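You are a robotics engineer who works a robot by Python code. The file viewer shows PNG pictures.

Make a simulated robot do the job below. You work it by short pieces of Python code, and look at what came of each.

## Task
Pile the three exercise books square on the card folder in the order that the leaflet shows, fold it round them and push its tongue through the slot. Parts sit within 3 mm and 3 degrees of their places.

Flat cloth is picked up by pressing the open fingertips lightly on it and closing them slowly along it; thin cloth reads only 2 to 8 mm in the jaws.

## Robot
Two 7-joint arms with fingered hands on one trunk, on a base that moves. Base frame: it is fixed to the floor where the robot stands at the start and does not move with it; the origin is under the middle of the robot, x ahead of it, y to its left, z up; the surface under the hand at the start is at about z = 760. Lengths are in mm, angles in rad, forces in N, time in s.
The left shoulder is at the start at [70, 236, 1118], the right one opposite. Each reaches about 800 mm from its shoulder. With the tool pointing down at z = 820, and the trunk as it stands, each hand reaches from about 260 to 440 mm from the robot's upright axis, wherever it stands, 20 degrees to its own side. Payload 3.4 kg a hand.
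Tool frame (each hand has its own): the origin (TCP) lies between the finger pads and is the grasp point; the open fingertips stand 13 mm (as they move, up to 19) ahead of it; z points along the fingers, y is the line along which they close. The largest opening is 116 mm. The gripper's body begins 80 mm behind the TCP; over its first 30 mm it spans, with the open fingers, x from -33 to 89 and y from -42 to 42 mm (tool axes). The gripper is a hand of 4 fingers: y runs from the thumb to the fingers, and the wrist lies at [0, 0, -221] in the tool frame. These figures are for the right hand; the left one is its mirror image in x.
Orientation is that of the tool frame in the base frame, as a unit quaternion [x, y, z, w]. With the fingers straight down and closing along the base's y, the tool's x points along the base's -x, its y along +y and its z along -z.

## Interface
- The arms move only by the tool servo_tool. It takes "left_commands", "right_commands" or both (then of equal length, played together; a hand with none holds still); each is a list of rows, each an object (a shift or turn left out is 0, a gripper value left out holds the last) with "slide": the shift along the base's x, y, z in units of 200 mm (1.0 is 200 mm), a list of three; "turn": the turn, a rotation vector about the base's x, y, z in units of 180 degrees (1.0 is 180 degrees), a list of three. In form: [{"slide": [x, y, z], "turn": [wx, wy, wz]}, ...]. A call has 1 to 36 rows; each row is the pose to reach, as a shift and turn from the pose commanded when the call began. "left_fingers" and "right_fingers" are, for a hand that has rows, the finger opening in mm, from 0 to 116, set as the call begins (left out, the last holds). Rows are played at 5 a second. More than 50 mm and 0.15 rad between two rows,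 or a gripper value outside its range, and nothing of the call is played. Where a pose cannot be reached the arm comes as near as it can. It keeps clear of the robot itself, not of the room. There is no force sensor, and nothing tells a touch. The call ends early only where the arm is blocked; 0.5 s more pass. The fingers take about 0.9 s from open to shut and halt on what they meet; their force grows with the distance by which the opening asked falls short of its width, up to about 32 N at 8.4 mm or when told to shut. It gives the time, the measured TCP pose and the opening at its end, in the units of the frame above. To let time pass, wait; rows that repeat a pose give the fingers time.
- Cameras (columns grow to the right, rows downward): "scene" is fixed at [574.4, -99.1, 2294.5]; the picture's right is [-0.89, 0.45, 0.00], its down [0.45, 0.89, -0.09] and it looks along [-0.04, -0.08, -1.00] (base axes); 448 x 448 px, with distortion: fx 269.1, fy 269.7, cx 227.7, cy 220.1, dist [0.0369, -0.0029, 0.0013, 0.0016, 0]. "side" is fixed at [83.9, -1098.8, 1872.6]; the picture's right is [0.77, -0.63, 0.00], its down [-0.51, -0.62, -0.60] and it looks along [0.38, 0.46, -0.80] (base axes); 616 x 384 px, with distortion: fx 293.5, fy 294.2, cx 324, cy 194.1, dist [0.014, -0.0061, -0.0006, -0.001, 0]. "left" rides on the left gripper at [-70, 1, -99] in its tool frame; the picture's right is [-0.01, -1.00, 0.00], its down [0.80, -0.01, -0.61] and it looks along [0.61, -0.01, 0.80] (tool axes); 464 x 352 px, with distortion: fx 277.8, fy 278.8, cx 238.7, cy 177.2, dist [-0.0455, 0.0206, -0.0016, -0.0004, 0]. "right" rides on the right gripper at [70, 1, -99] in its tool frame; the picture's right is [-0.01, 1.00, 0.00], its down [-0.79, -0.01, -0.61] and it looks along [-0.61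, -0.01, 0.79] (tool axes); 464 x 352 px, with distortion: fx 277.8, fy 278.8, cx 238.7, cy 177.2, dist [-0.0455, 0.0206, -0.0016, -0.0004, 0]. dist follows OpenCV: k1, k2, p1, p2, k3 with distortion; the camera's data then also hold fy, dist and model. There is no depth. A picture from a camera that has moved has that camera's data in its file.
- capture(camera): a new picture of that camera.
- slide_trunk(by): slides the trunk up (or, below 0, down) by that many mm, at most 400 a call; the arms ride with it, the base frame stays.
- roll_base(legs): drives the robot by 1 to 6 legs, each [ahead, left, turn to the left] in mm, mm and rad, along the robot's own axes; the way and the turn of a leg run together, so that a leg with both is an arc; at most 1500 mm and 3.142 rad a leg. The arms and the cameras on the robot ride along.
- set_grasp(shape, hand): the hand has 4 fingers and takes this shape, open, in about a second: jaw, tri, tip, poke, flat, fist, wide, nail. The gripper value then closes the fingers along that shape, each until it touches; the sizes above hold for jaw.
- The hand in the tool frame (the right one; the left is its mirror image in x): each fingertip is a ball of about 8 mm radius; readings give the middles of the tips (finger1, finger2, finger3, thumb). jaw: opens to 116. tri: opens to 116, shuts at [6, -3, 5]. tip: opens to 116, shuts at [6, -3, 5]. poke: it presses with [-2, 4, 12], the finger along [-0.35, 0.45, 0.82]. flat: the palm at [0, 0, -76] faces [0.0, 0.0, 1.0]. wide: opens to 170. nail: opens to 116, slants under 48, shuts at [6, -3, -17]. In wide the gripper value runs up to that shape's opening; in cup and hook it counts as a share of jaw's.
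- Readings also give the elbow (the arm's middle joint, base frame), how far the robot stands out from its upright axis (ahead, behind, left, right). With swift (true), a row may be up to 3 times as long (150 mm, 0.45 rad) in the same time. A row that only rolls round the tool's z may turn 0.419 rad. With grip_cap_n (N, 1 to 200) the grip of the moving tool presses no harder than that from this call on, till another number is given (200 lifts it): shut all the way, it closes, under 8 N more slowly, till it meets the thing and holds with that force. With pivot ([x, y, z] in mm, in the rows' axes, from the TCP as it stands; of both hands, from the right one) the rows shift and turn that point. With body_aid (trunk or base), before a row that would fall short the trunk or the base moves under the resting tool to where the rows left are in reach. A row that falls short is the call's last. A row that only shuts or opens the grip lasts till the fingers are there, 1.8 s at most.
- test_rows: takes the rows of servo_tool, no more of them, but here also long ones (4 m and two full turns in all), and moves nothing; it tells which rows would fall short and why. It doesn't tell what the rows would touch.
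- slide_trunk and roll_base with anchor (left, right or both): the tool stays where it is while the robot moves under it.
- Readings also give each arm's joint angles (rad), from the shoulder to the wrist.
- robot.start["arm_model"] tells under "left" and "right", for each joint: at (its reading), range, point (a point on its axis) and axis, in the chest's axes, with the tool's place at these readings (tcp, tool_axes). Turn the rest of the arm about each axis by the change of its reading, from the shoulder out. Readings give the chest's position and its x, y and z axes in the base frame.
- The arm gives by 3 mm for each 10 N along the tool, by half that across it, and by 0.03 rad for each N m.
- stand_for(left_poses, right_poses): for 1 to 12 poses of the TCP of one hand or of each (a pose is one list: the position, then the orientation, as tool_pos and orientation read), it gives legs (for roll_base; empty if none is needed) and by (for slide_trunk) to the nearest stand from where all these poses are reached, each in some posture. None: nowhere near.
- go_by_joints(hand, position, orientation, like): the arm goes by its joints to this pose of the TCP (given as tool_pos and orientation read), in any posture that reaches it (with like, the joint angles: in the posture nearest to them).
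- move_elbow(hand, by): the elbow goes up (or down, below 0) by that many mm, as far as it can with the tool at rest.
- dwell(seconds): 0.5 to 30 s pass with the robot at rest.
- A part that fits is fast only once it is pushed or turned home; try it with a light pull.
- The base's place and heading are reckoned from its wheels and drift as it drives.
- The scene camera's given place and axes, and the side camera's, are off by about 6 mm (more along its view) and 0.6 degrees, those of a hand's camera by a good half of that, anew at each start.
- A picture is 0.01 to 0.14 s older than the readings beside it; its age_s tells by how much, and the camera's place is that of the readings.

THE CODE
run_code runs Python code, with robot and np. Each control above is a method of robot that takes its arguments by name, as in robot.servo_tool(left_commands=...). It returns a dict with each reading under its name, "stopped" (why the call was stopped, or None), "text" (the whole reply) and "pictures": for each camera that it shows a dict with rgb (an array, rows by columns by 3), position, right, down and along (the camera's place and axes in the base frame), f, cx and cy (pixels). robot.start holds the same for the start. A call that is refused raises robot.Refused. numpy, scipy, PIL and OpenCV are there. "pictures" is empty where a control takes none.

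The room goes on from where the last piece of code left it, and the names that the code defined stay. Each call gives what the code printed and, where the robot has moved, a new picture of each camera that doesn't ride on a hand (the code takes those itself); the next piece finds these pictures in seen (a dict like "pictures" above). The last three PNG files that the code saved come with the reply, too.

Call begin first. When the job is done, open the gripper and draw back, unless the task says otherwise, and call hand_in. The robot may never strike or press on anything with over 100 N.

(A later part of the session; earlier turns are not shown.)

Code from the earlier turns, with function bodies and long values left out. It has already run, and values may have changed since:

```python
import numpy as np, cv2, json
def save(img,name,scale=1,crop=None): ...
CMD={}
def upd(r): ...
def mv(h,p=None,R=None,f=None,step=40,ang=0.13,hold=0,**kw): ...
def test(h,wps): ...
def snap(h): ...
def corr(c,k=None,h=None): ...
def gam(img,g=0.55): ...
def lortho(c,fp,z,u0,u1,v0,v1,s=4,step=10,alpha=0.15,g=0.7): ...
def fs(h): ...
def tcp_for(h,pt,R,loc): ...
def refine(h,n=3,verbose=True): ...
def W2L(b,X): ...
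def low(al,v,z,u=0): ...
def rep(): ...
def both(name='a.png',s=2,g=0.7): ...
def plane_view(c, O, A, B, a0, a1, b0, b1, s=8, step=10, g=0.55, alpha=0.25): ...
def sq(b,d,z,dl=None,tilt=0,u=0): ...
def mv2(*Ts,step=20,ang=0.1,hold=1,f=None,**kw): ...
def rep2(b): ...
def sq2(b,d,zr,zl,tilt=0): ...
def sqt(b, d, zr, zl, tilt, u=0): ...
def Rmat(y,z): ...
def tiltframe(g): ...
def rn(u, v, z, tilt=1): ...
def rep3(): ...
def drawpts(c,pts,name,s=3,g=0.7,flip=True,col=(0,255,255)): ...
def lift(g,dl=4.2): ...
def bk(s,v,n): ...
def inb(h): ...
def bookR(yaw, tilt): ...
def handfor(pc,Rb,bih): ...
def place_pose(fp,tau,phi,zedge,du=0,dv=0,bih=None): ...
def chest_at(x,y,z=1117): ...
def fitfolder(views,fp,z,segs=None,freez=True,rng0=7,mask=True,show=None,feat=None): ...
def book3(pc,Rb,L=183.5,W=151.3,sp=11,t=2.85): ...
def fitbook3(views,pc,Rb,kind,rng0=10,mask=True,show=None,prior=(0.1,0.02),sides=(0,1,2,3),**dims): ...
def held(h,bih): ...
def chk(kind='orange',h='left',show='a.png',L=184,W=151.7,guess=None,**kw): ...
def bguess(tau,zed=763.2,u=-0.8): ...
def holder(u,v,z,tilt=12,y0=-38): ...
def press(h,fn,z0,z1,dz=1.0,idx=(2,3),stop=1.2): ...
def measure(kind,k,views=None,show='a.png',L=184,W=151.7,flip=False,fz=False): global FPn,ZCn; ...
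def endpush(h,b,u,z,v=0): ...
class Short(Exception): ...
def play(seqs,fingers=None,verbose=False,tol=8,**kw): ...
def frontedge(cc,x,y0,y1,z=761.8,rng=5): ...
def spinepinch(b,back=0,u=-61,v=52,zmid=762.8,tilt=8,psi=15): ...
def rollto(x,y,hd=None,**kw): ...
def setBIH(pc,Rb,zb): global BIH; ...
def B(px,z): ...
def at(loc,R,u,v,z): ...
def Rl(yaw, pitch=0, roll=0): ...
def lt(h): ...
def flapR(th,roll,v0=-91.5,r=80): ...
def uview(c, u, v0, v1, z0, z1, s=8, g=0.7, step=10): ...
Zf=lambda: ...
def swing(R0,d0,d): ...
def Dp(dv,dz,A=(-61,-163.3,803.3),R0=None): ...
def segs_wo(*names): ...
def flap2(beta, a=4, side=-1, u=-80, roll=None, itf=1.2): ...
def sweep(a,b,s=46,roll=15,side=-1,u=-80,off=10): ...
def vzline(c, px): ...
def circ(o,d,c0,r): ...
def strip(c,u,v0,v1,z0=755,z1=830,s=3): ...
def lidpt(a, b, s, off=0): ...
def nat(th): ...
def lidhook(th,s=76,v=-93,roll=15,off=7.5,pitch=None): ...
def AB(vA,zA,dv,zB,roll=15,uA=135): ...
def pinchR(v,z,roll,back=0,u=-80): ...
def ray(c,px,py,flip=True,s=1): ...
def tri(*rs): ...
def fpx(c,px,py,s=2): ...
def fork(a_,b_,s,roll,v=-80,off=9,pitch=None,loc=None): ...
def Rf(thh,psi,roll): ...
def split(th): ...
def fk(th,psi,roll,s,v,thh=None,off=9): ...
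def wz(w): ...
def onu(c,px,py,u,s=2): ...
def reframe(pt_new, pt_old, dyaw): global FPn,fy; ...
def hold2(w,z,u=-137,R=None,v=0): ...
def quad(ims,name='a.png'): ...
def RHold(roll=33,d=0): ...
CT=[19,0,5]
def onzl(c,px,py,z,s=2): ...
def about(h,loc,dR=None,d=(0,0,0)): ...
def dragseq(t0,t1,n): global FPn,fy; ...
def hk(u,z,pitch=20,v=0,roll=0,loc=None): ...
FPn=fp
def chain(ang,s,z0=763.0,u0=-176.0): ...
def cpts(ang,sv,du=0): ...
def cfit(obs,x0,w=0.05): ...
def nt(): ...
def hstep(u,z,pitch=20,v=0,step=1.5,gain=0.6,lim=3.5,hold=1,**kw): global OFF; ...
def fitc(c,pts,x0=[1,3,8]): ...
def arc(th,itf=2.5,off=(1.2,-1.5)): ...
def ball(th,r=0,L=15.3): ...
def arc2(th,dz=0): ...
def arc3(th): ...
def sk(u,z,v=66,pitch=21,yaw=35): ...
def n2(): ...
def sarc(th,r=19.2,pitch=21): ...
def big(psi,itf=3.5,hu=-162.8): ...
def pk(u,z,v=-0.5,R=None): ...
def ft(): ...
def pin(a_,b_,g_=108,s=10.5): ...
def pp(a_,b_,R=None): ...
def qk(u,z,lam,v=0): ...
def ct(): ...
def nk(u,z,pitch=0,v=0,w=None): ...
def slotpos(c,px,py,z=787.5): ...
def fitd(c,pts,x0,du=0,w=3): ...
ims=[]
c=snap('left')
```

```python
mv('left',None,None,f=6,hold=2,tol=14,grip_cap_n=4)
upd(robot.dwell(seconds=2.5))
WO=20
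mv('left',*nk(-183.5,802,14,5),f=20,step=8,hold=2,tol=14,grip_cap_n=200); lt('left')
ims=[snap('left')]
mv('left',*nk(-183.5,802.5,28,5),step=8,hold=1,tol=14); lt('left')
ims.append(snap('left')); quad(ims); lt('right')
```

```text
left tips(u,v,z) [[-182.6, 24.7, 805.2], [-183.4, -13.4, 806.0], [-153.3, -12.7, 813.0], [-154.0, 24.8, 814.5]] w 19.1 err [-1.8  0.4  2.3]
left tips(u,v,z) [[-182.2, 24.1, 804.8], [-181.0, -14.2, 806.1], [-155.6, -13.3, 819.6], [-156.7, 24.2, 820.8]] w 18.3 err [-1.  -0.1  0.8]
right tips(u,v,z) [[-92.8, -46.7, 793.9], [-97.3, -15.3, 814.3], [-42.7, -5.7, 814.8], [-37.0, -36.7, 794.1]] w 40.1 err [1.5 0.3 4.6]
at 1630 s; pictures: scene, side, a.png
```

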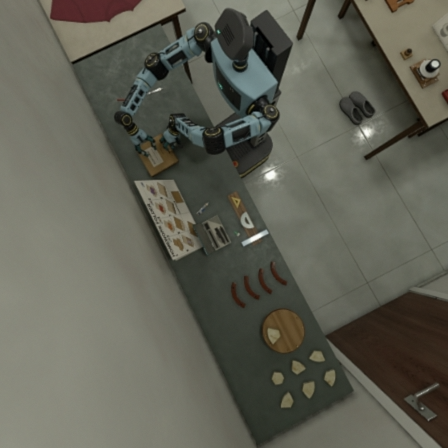

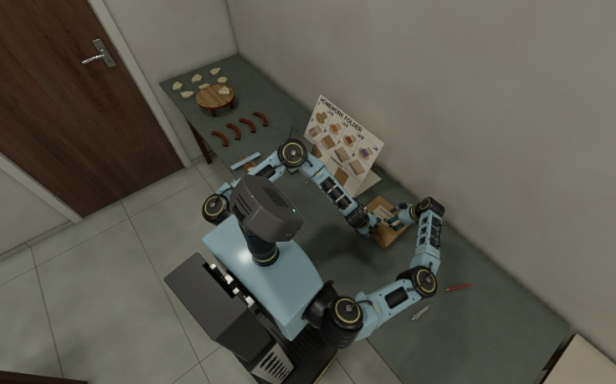

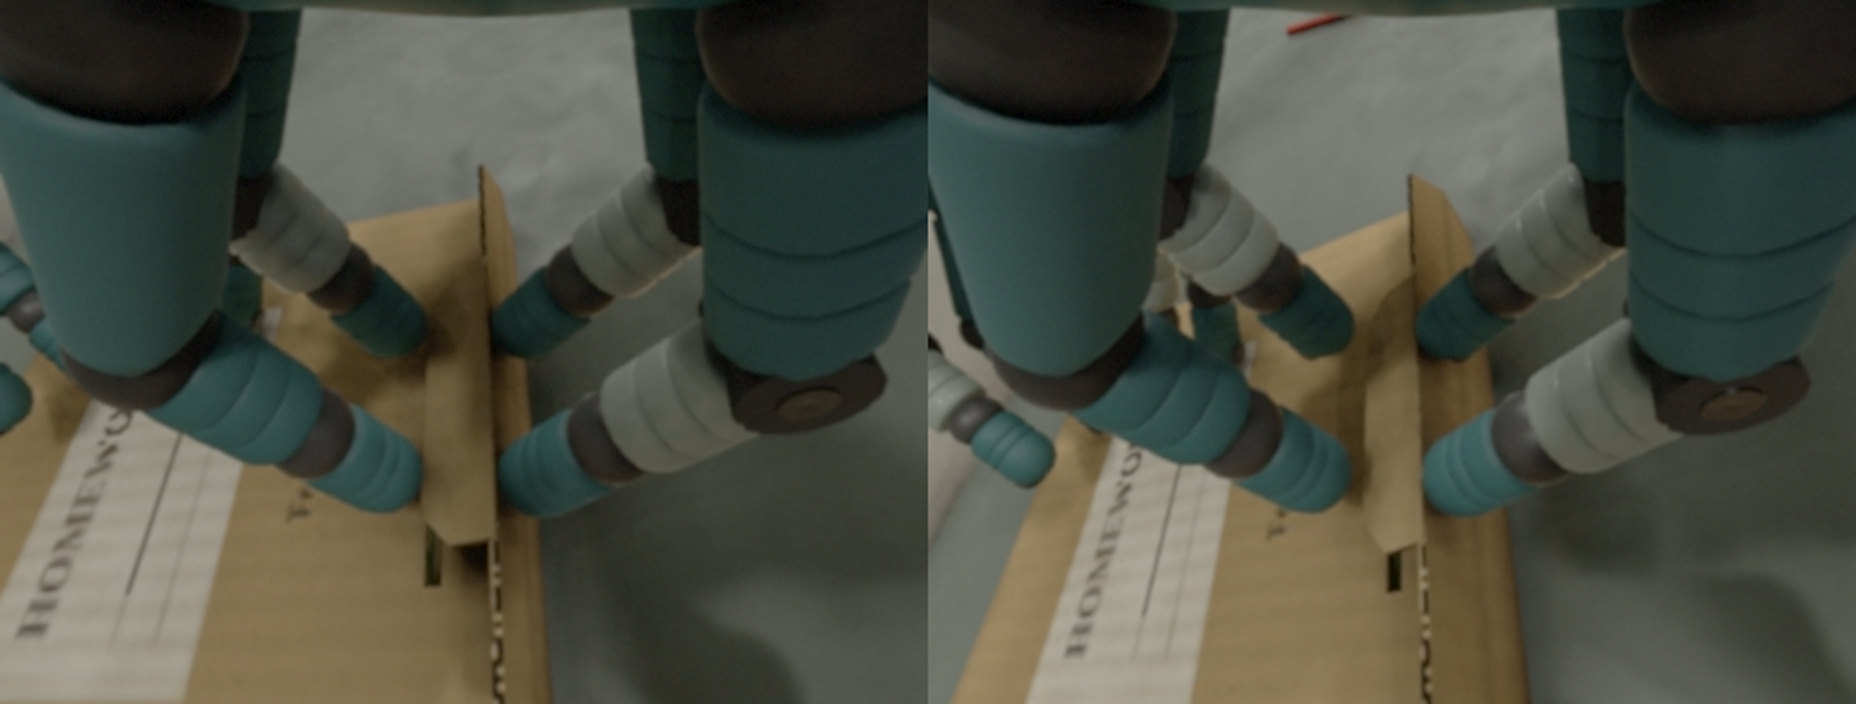

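```python
c=ims[0]; slotpos(c,433,585)
x=fitd(c,dict(shr=(482,166),rl=(488,540),sl=(451,545),el=(422,520),ir=(513,236),**{'or':(500,188)}),[85,10,110])
c=ims[1]; slotpos(c,1394,591)
x=fitd(c,dict(shr=(1410,175),rl=(1417,544),sl=(1387,553),el=(1364,524),ir=(1470,236),**{'or':(1443,191)}),[85,10,110])
save(gam(np.hstack([k['rgb'][::-1,::-1][200:320,180:280] for k in ims]),0.6),'a.png',8)
```

```text
slot end [-156.7   37.1  787.5]
a,b,g [ 90.2   6.1 109.5] du,dv,yaw [-0.1  2.  -0.6] rms 1.31 outer [-175.9  789.4] root [-173.5  811.5] tip [-159.1  804.5]
slot end [-156.8   36.8  787.5]
a,b,g [ 89.4   7.5 105.4] du,dv,yaw [-0.2  1.6 -0.2] rms 1.2 outer [-176.3  789.4] root [-173.6  811.4] tip [-158.8  805.4]
at 1630 s; pictures: a.png
```

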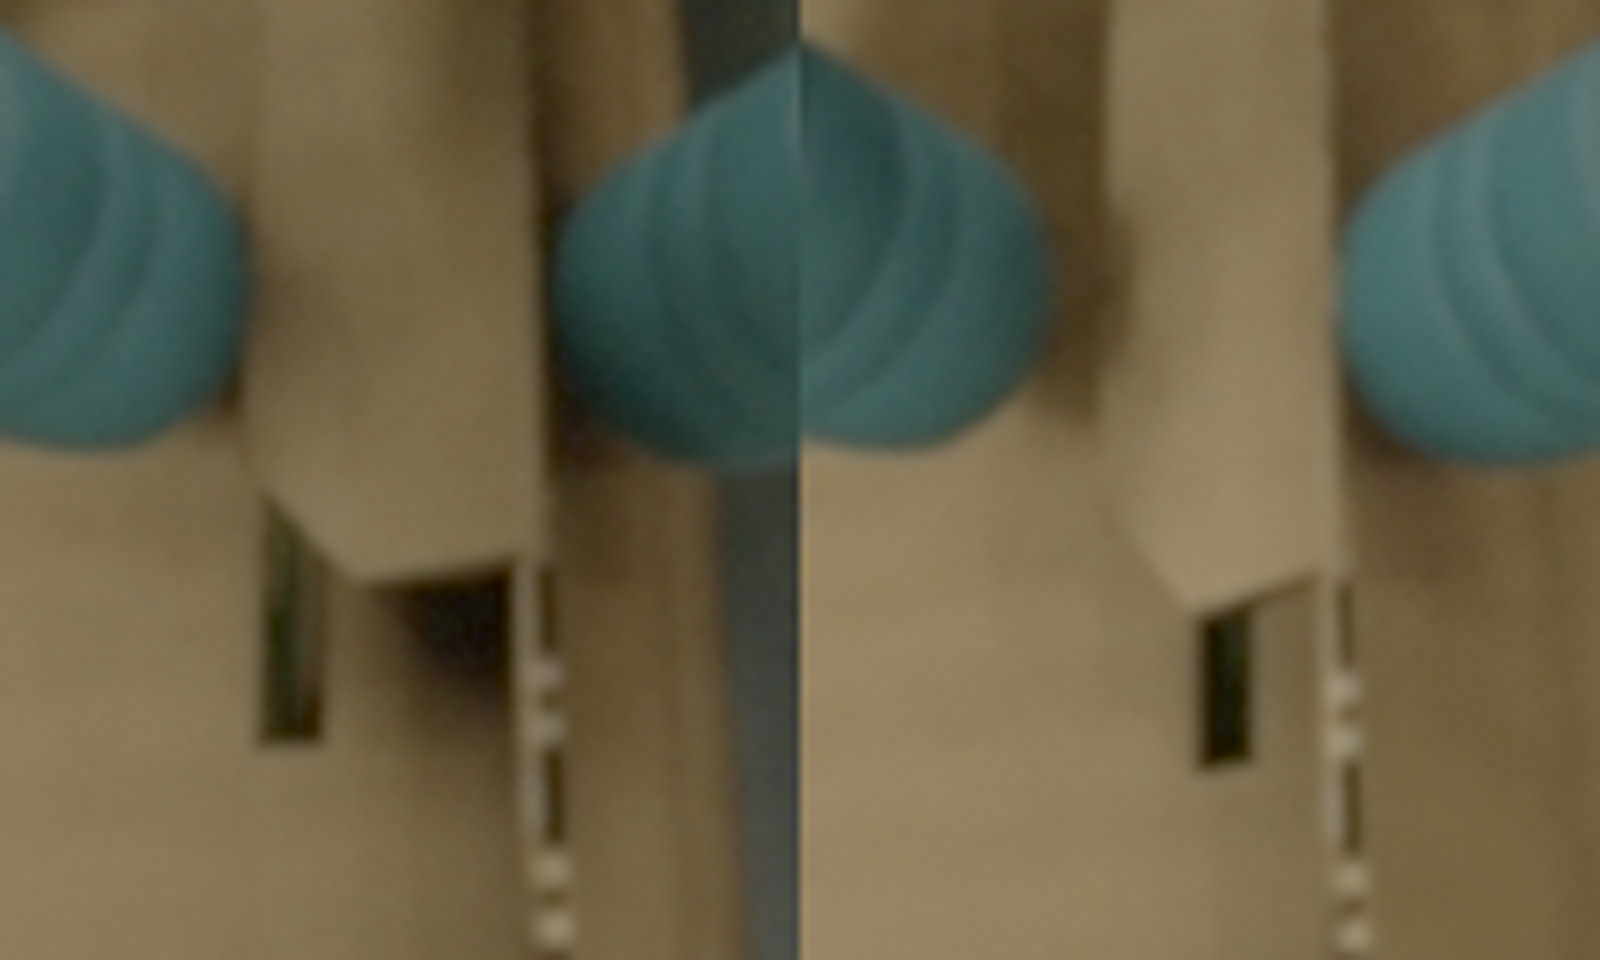

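```python
ims=[]
for u,z,p in [(-181,803.5,21),(-177.5,803,14)]:
    mv('left',*nk(u,z,p,5),step=1.5,ang=0.04,tol=14); lt('left'); ims.append(snap('left'))
quad(ims); lt('right')
```

```text
left tips(u,v,z) [[-180.9, 24.7, 806.5], [-180.8, -13.6, 806.8], [-152.8, -12.8, 817.8], [-153.6, 24.7, 819.3]] w 18.4 err [-2.4  0.3  1.8]
left tips(u,v,z) [[-177.8, 24.4, 806.6], [-177.7, -13.9, 806.8], [-148.5, -13.1, 814.3], [-149.2, 24.4, 815.8]] w 18.9 err [-2.9 -0.   2.6]
right tips(u,v,z) [[-93.2, -46.2, 792.9], [-98.0, -15.5, 814.4], [-43.5, -5.6, 814.7], [-37.0, -37.0, 793.0]] w 40.9 err [0.8 0.2 4.6]
at 1633 s; pictures: scene, side, a.png
```

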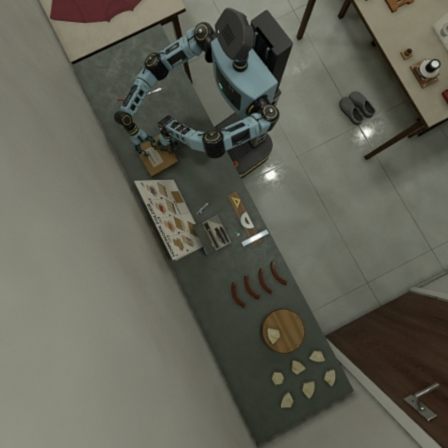

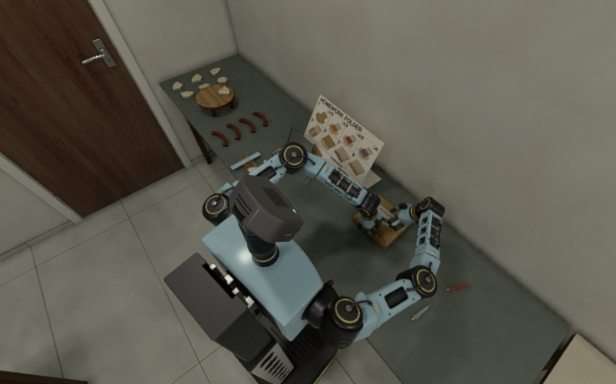

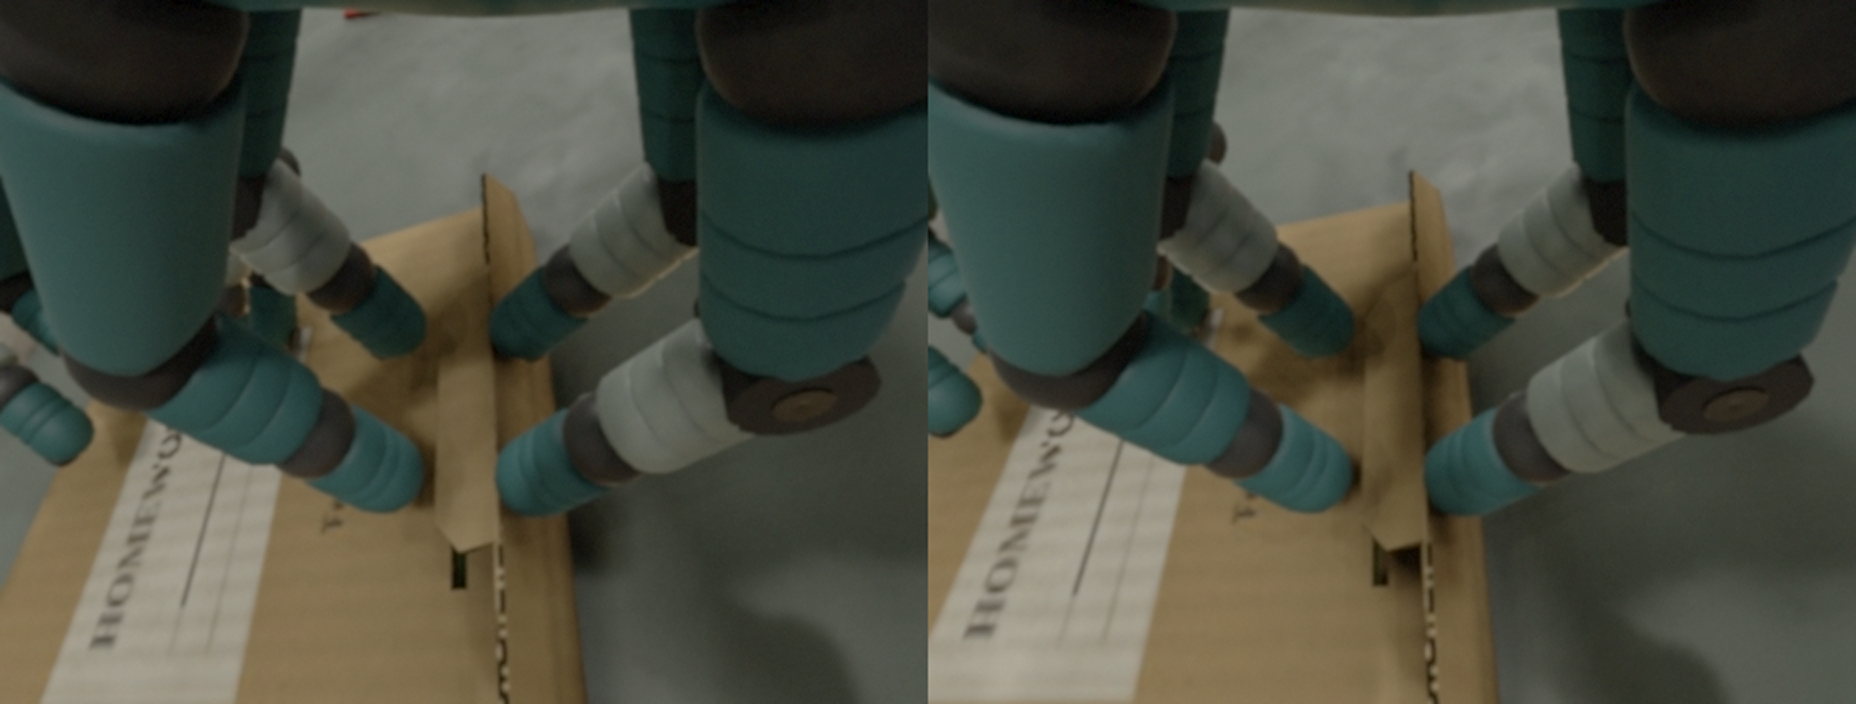

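```python
c=ims[1]; slotpos(c,1380,585)
x=fitd(c,dict(shr=(1411,171),rl=(1421,544),sl=(1388,551),el=(1363,525),ir=(1449,236),**{'or':(1438,190)}),[85,20,110])
save(gam(c['rgb'][::-1,::-1][70:352,190:300],0.6),'a.png',5)
```

```text
slot end [-156.1   37.   787.5]
a,b,g [ 89.7  17.6 105.8] du,dv,yaw [-0.1  2.2 -0.3] rms 1.3 outer [-176.1  789.4] root [-169.5  810.6] tip [-156.1  801.8]
at 1633 s; pictures: a.png
```

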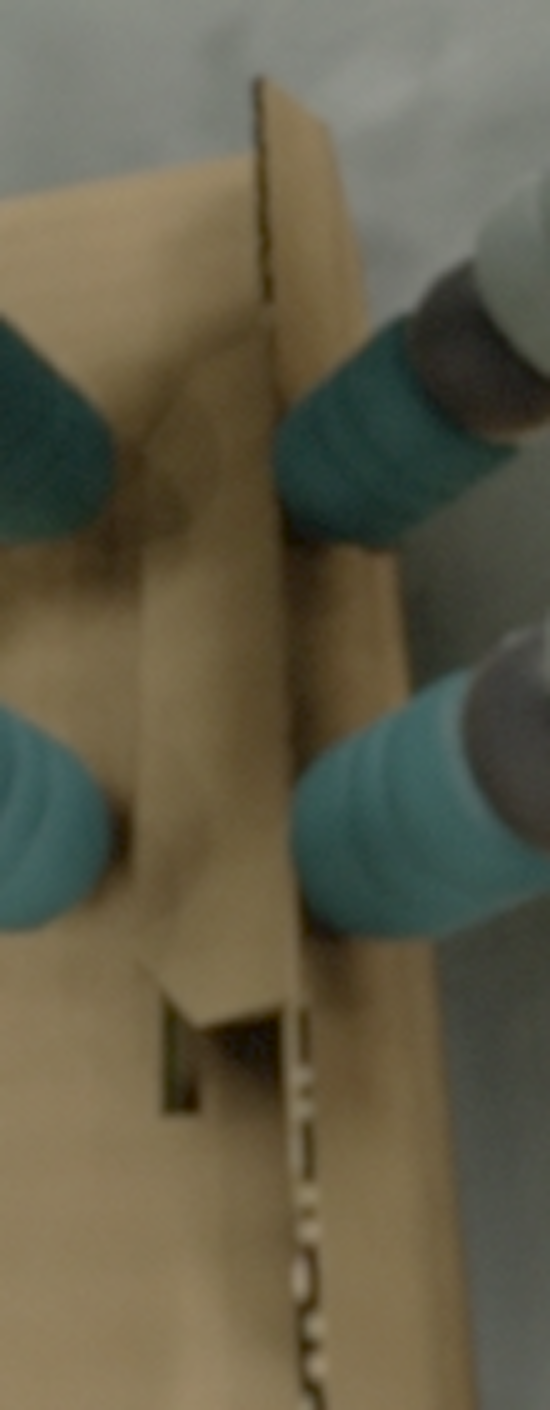

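```python
ims=[]
for u,z,p in [(-174.5,802.3,11),(-172,801.3,9)]:
    mv('left',*nk(u,z,p,5),step=1.5,ang=0.04,tol=14); lt('left'); ims.append(snap('left'))
quad(ims); lt('right')
```

```text
left tips(u,v,z) [[-174.4, 26.4, 806.1], [-174.4, -11.9, 806.3], [-144.9, -11.3, 812.0], [-145.3, 26.2, 813.7]] w 18.8 err [-2.8  1.8  2.9]
left tips(u,v,z) [[-172.9, 23.7, 806.1], [-172.7, -14.1, 804.9], [-143.0, -13.4, 809.8], [-143.4, 24.1, 811.3]] w 18.8 err [-3.4 -0.3  2.5]
right tips(u,v,z) [[-93.3, -47.8, 794.1], [-97.9, -15.5, 814.1], [-43.4, -5.6, 814.4], [-38.0, -37.0, 794.0]] w 40.9 err [0.9 0.2 4.3]
at 1635 s; pictures: scene, side, a.png
```

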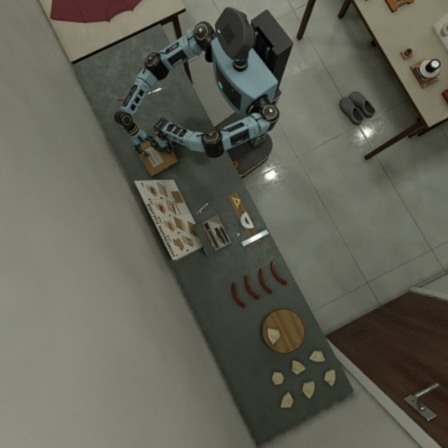

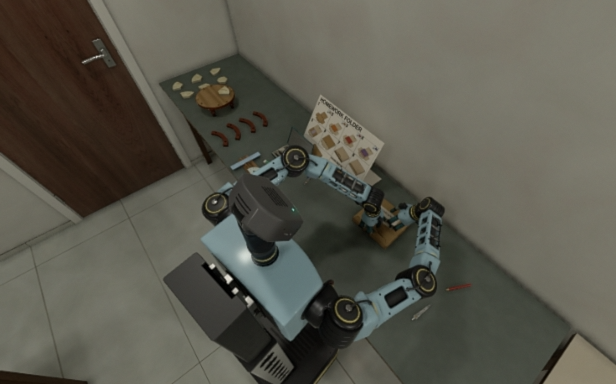

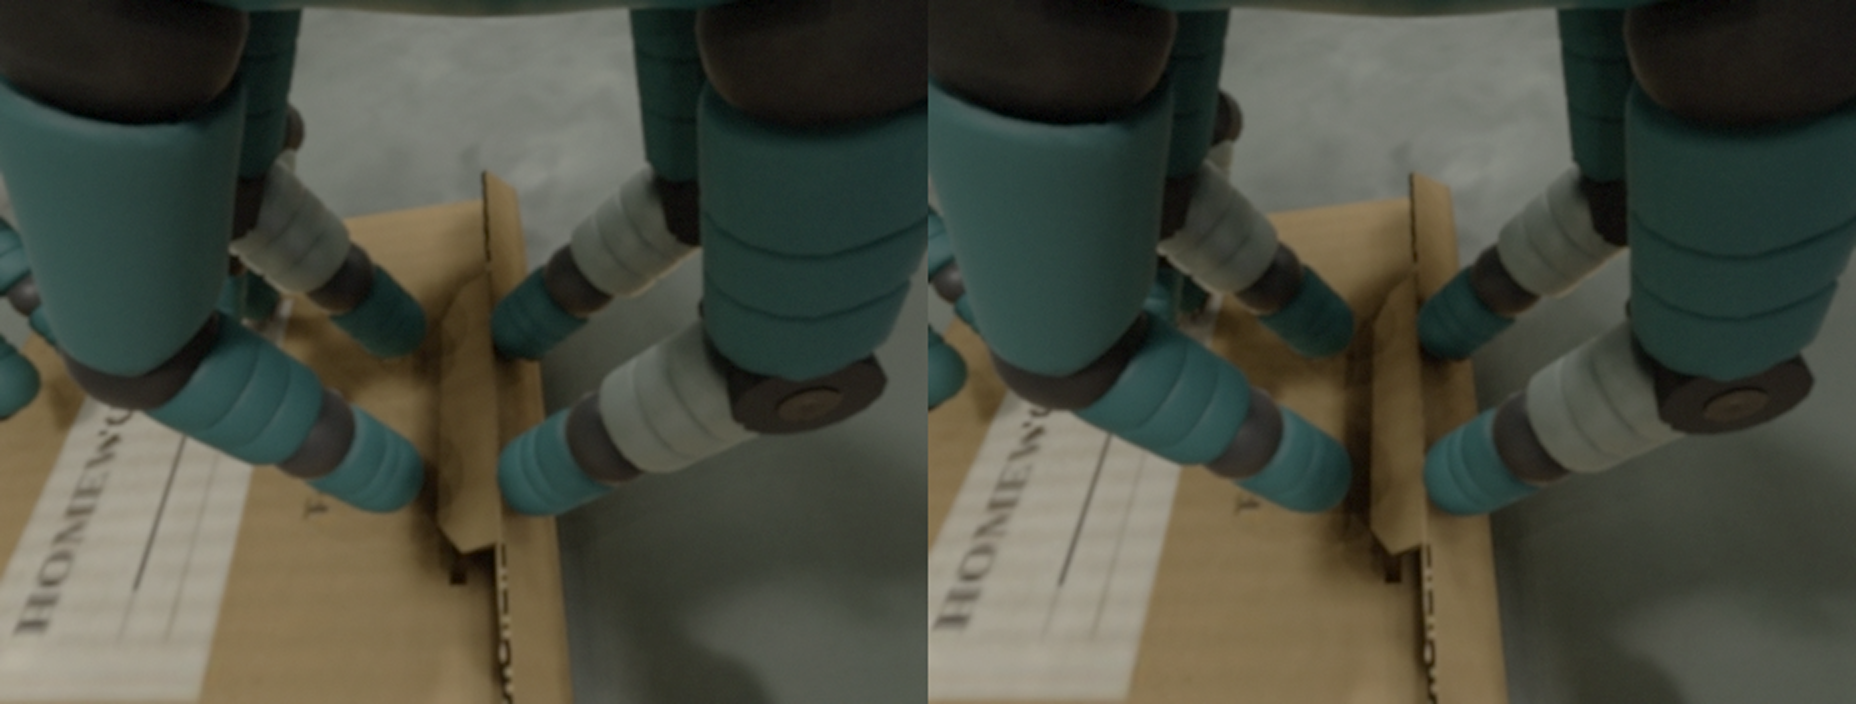

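```python
c=ims[1]; slotpos(c,1393,582)
x=fitd(c,dict(shr=(1410,174),rl=(1421,545),sl=(1391,554),el=(1371,530),ir=(1456,236),**{'or':(1448,187)}),[85,30,110])
save(gam(c['rgb'][::-1,::-1][70:352,190:300],0.6),'a.png',5)
```

```text
slot end [-154.2   37.8  787.5]
a,b,g [92.  34.1 99.3] du,dv,yaw [-0.   2.8 -0.1] rms 1.36 outer [-175.1  789.4] root [-162.   807.3] tip [-150.7  795.9]
at 1635 s; pictures: a.png
```

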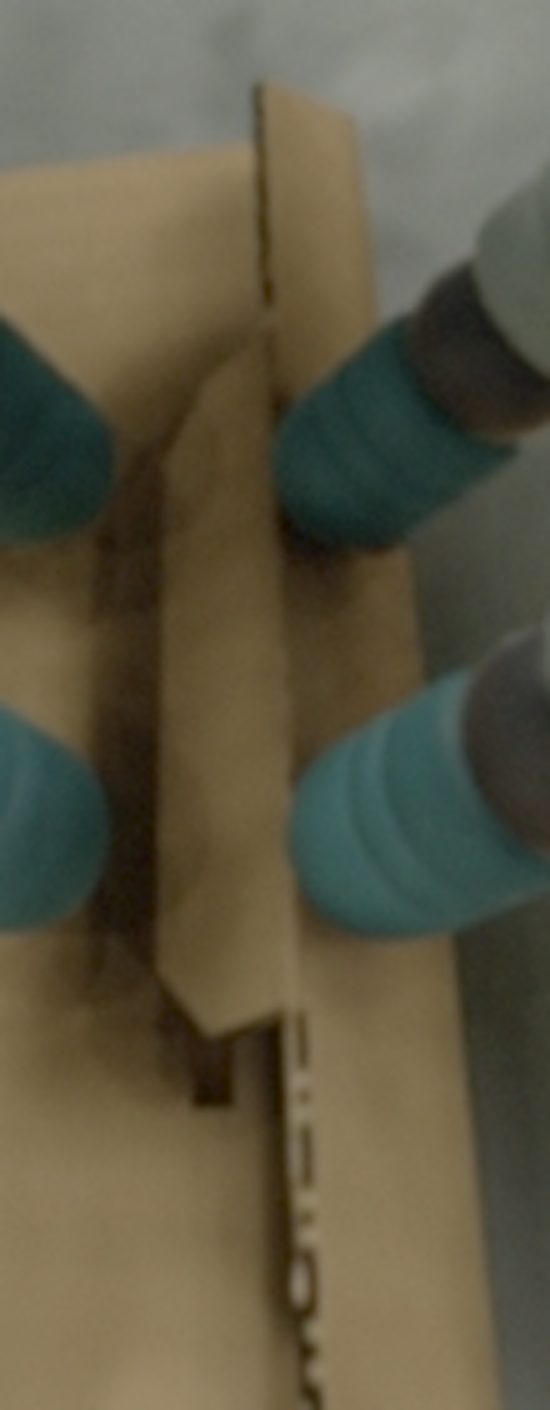

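```python
test('right',[at(CT,RHold(33,10),-64,-62,789)])
test('left',[nk(-171,801,0,5,w=19),nk(-171,801,-8,5,w=8),nk(-169,802,-14,5,w=6),nk(-169,802,-18,5,w=6)])
mv('right',*at(CT,RHold(33,10),-64,-62,789.5),step=3,tol=14); lt('right'); lt('left')
a,b=both('a.png')
```

```text
every row is in reach
right fingertips at the last pose, as now bent (base frame): [[725.0, -785.0, 789.0], [717.0, -754.0, 809.0], [771.0, -739.0, 808.0], [779.0, -770.0, 789.0]]
left hand would fall short: row 4 (row 4: joint 2 at its end (1 is at the shoulder); short by 1.0 mm and 0.07 rad; no clear posture reaches the last pose from here; it does with the base 100.0 mm ahead and 0.0 to the left; it does with the tool turned by [-0.157, -0.209, 0.052] rad about the base axes; with body_aid the robot looks for a place from which the rows are in reach)
left fingertips at the last pose, as now bent (base frame): [[635.0, -702.0, 806.0], [638.0, -740.0, 805.0], [667.0, -737.0, 796.0], [663.0, -699.0, 797.0]]
right tips(u,v,z) [[-91.3, -66.3, 793.6], [-96.5, -34.6, 814.6], [-42.0, -24.9, 814.9], [-36.9, -57.4, 794.5]] w 39.7 err [0.2 1.  4.2]
left tips(u,v,z) [[-170.8, 24.8, 806.8], [-170.0, -13.6, 807.8], [-141.4, -12.7, 810.2], [-141.8, 24.8, 811.6]] w 18.8 err [-1.9  0.6  2.9]
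at 1637 s; pictures: scene, side, a.png
```

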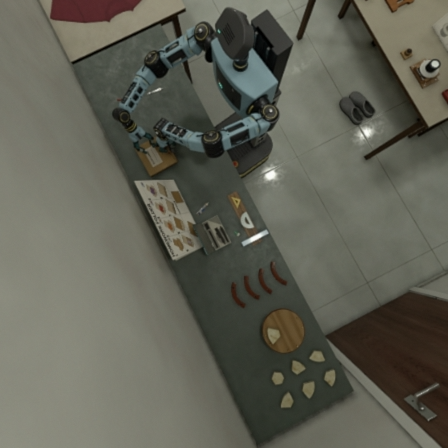

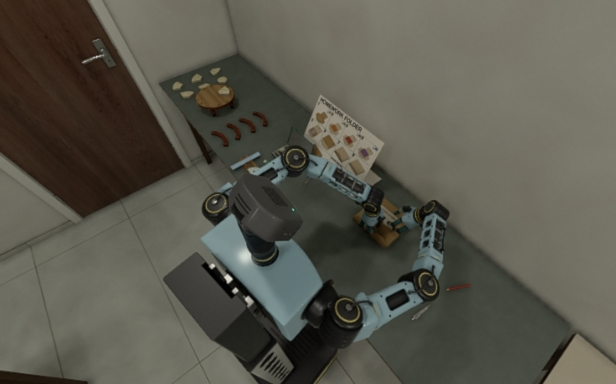

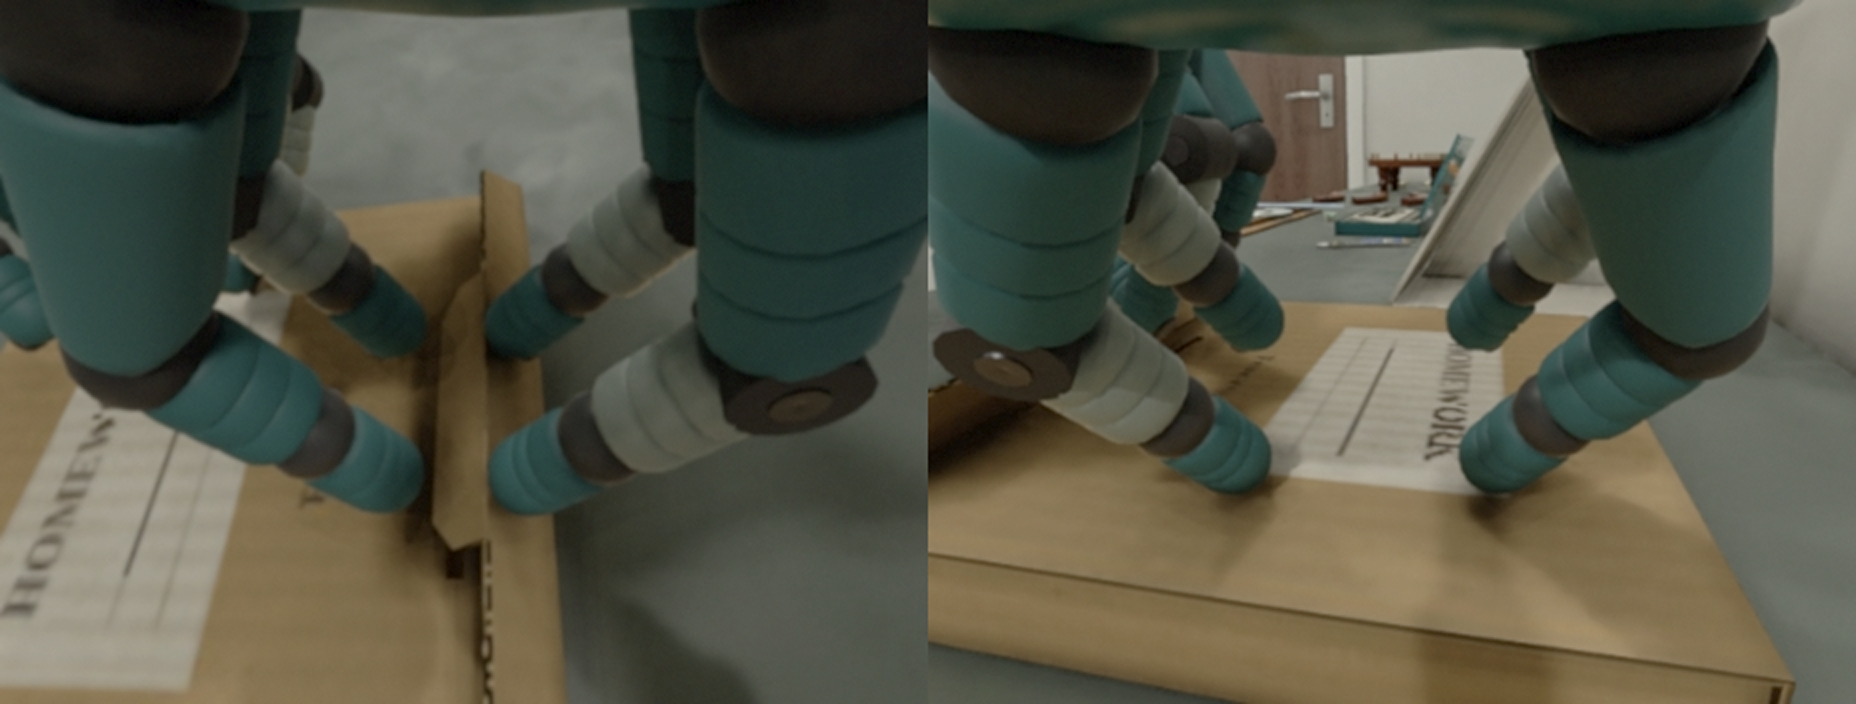

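```python
slotpos(a,455,578)
save(np.hstack([lortho(corr(a),FPn,787.5,-190,-60,-100,80,4),lortho(corr(b),FPn,787.5,-120,10,-110,70,4)]),'a.png',1)
print('label corners a',onzl(a,190,689,787.5),onzl(a,292,297,787.5))
print('b: lid right edge',onzl(b,0,553,787.5),onzl(b,862,683,787.5),'back edge',onzl(b,722,428,787.5))
```

```text
slot end [-152.8   36.3  787.5]
label corners a [-98.6  56.6 787.5] [-100.2  -50.2  787.5]
b: lid right edge [-139.7  -95.7  787.5] [  2.2 -97.5 787.5] back edge [  3.8 -22.5 787.5]
at 1637 s; pictures: a.png
```

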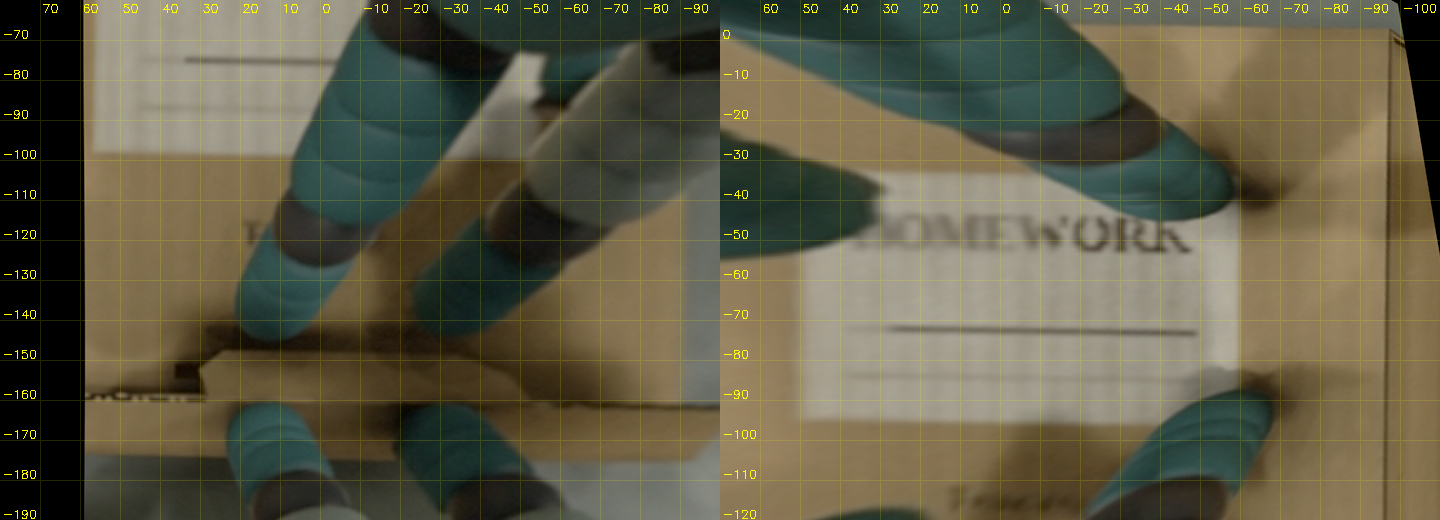

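```python
reframe((-156.5,0),(-153.4,0.8),-1.0)
lt('left')
p,R=CMD['left']; print(W2L(FPn,np.array([p+R.apply([0,18,5])])))
ims=[]
for u,z,p in [(-175,799.5,6),(-175,797.8,4)]:
    mv('left',*nk(u,z,p,4.5),step=1,ang=0.03,tol=14); lt('left'); ims.append(snap('left'))
save(gam(np.hstack([k['rgb'][::-1,::-1][70:352,170:300] for k in ims]),0.6),'a.png',5)
```

```text
FPn [ 812.76 -711.09] 4.475554702371711
left tips(u,v,z) [[-174.4, 23.7, 806.8], [-172.8, -14.6, 807.8], [-144.3, -13.3, 810.2], [-145.4, 24.2, 811.6]] w 18.8 err [-1.9  0.6  2.9]
[[-175.17    3.87  801.3 ]]
left tips(u,v,z) [[-172.2, 22.1, 804.0], [-171.9, -15.8, 805.8], [-143.3, -14.9, 806.8], [-143.7, 22.6, 808.4]] w 18.6 err [-1.  -1.1  3. ]
left tips(u,v,z) [[-174.2, 24.0, 801.7], [-173.0, -14.8, 801.7], [-144.3, -13.7, 803.6], [-144.6, 23.8, 805.1]] w 18.9 err [-2.2  0.1  2.7]
at 1640 s; pictures: scene, side, a.png
```

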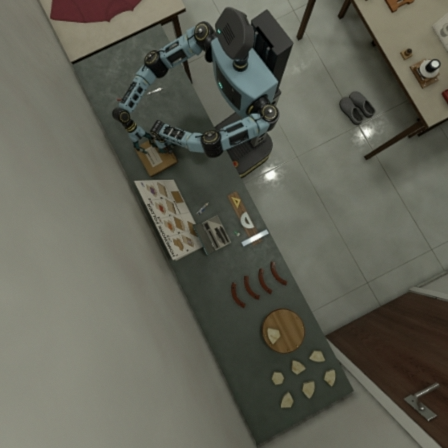

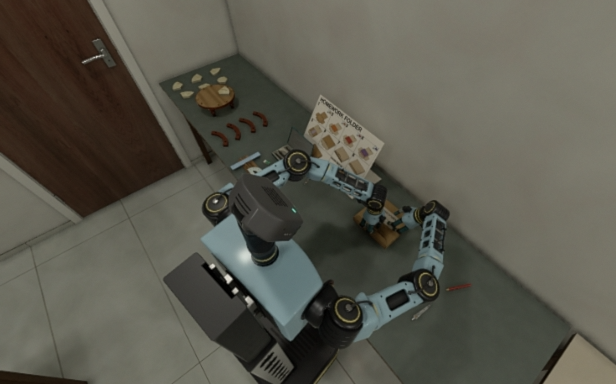

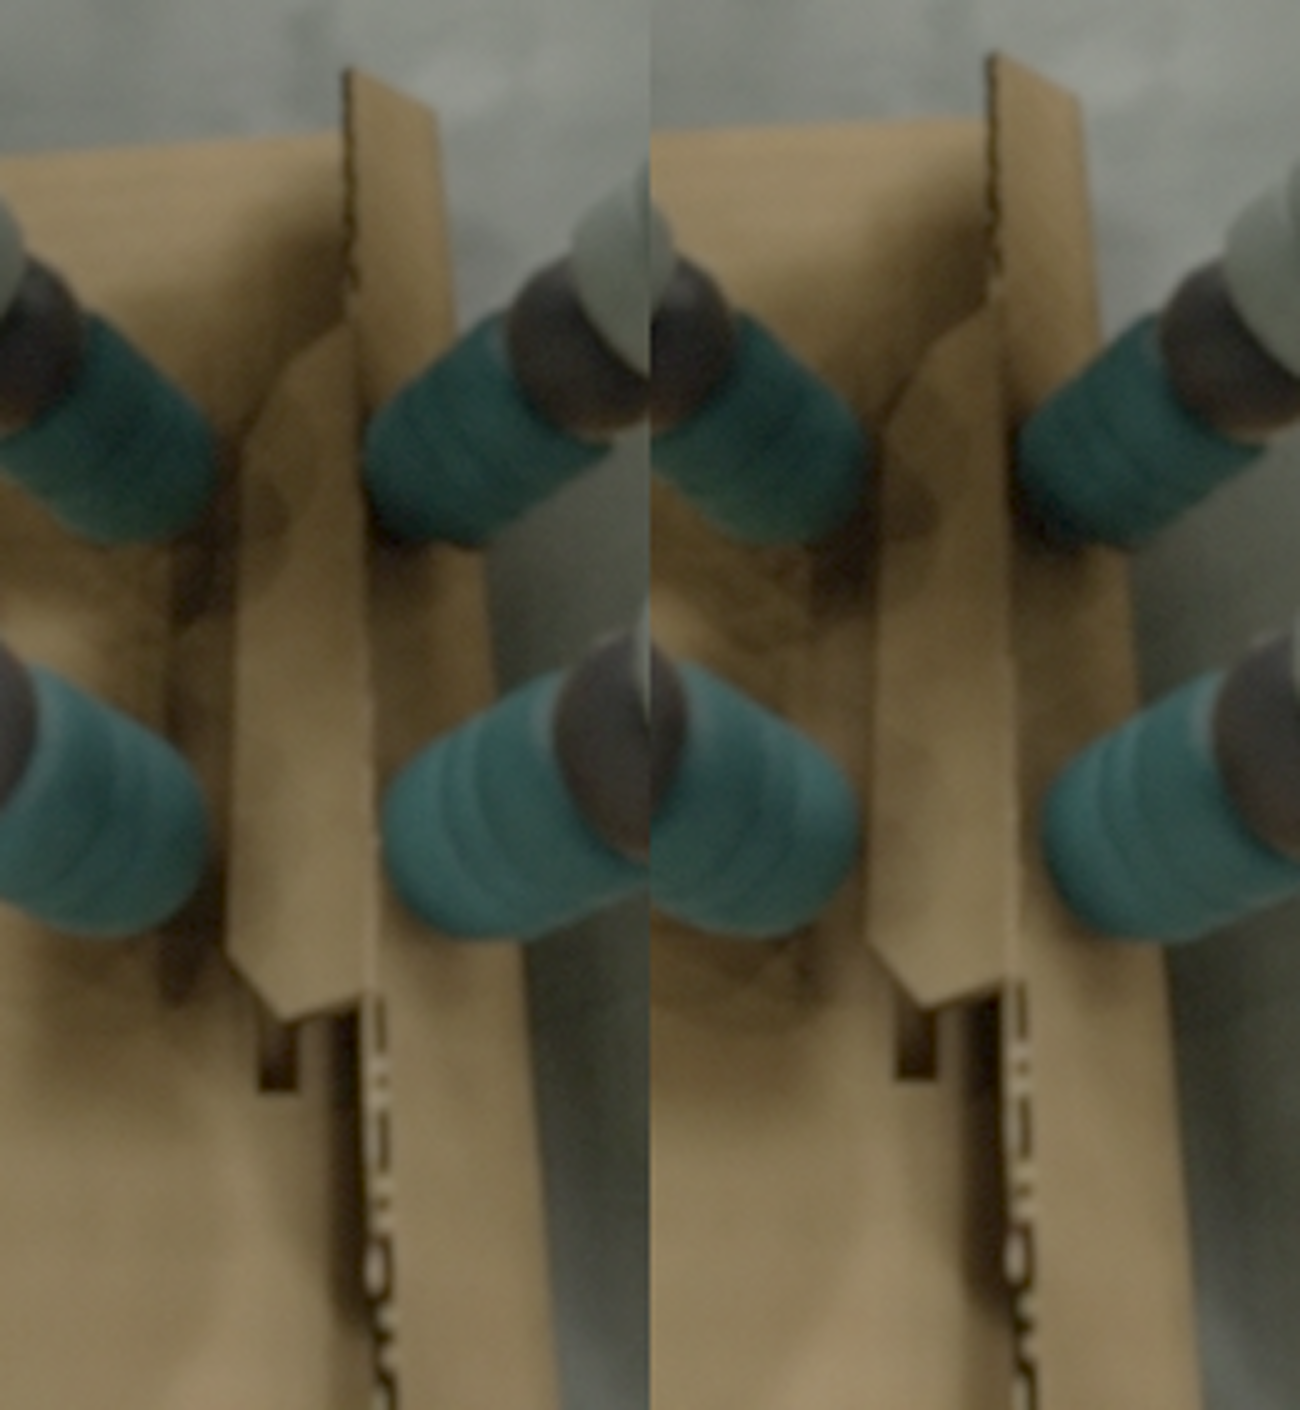

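```python
def cp(X,Y,x0=170,y0=70,s=5,W=650): return ((x0+(X%W+0.5)/s)*2-0.5,(y0+(Y+0.5)/s)*2-0.5)
c=ims[1]; slotpos(c,*cp(916,1080))
x=fitd(c,dict(shr=cp(992,52),rl=cp(1003,985),sl=cp(928,1007),el=cp(866,938),er=cp(885,425),**{'or':cp(1078,96)}),[85,30,110])
c=ims[0]; slotpos(c,*cp(278,1092))
x=fitd(c,dict(shr=cp(346,68),rl=cp(360,997),sl=cp(288,1024),el=cp(227,950),er=cp(246,440),**{'or':cp(436,110)}),[85,30,110])
```

```text
slot end [-154.6   36.   787.5]
a,b,g [ 92.3  30.6 100.6] du,dv,yaw [-0.   1.1 -0.4] rms 0.89 outer [-174.9  789.4] root [-162.9  808. ] tip [-151.3  797. ]
slot end [-154.4   36.2  787.5]
a,b,g [ 92.5  29.9 100.8] du,dv,yaw [-0.   1.3 -0.3] rms 1.04 outer [-174.9  789.4] root [-163.   808.1] tip [-151.3  797.2]
at 1640 s; pictures: none, as the robot has not moved
```

```python
p,R=CMD['right']; mv('right',p+[0,0,-2.5],R,step=1.5,tol=16); lt('right')
reframe((-156.5,0),(-154.8,0.3),-0.3)
ims=[]
WO=11
mv('left',*nk(-176,799,4,4.5),f=11,step=5,hold=2,tol=14,grip_cap_n=3); lt('left'); ims.append(snap('left'))
mv('left',*nk(-174.5,798.8,-3,4.5),step=1,ang=0.03,tol=14); lt('left'); ims.append(snap('left'))
def show(ims): save(gam(np.hstack([k['rgb'][::-1,::-1][70:352,170:300] for k in ims]),0.6),'a.png',5)
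show(ims)
```

```text
right tips(u,v,z) [[-94.0, -65.8, 792.8], [-99.7, -34.7, 813.8], [-45.3, -24.0, 814.4], [-37.4, -55.2, 793.2]] w 40.1 err [-0.4  0.7  6.1]
FPn [ 814.49 -711.48] 4.175554702371711
left tips(u,v,z) [[-176.0, 24.6, 802.1], [-175.0, -14.1, 801.9], [-149.6, -13.2, 804.1], [-148.9, 24.5, 802.9]] w 16.5 err [-0.2  1.4  1.4]
left tips(u,v,z) [[-175.8, 24.8, 803.6], [-174.8, -13.9, 803.3], [-150.4, -12.4, 802.0], [-148.8, 24.8, 801.0]] w 16.6 err [-1.7  1.5  3.1]
at 1643 s; pictures: scene, side, a.png
```

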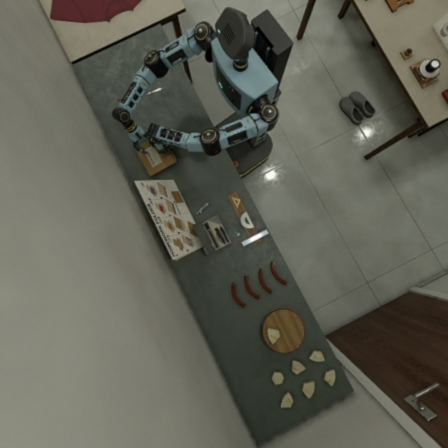

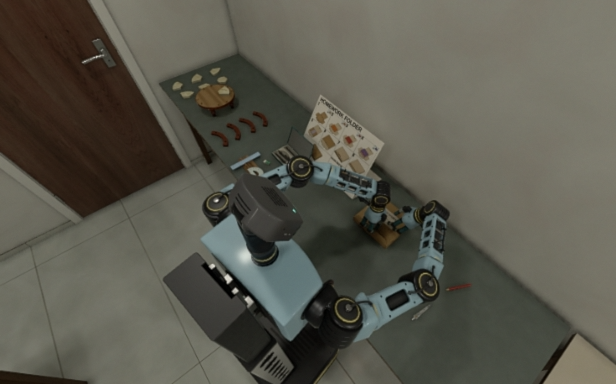

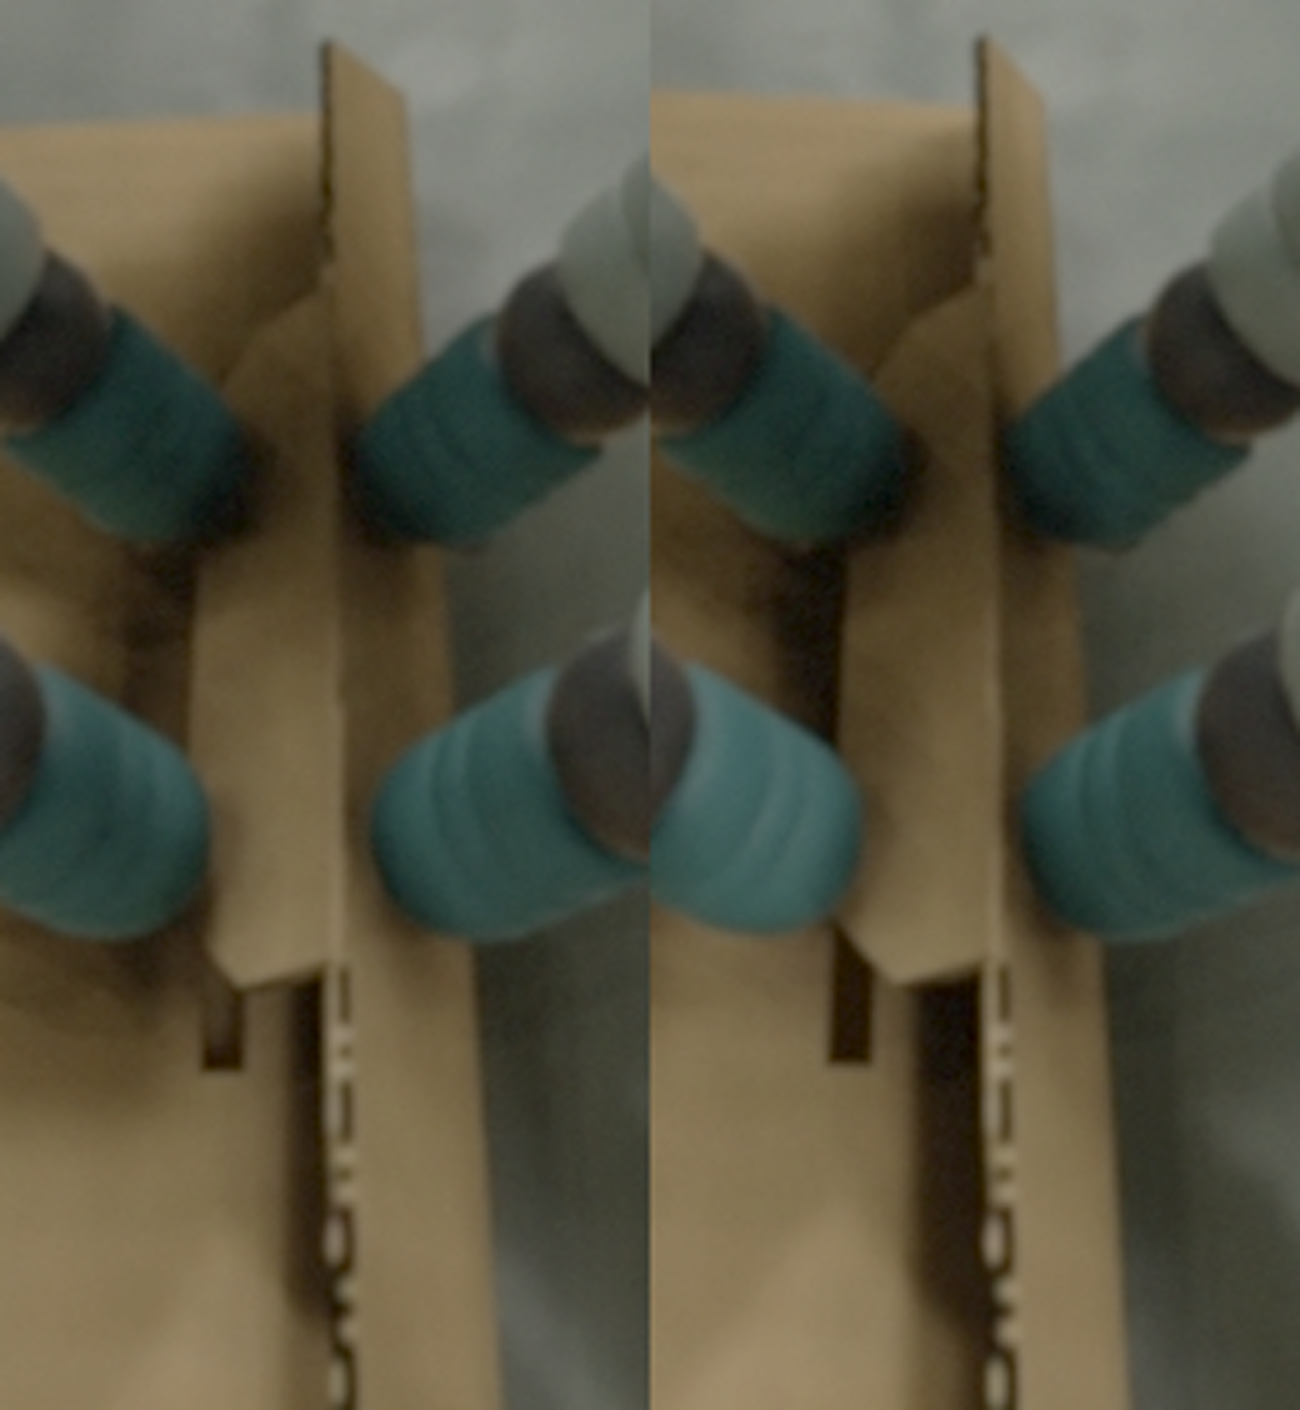

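```python
c=ims[1]; slotpos(c,*cp(851,1062))
x=fitd(c,dict(shr=cp(981,36),rl=cp(985,972),sl=cp(897,986),er=cp(868,400),**{'or':cp(1042,97)}),[85,30,110])
print(W2L(FPn,np.array([corr(c)['position']])))
```

```text
slot end [-157.    36.3  787.5]
a,b,g [ 88.2  29.9 107.5] du,dv,yaw [ 0.   1.9 -0.4] rms 1.01 outer [-176.8  789.4] root [-166.3  809. ] tip [-155.1  797.5]
[[-156.97   69.55  902.03]]
at 1643 s; pictures: none, as the robot has not moved
```

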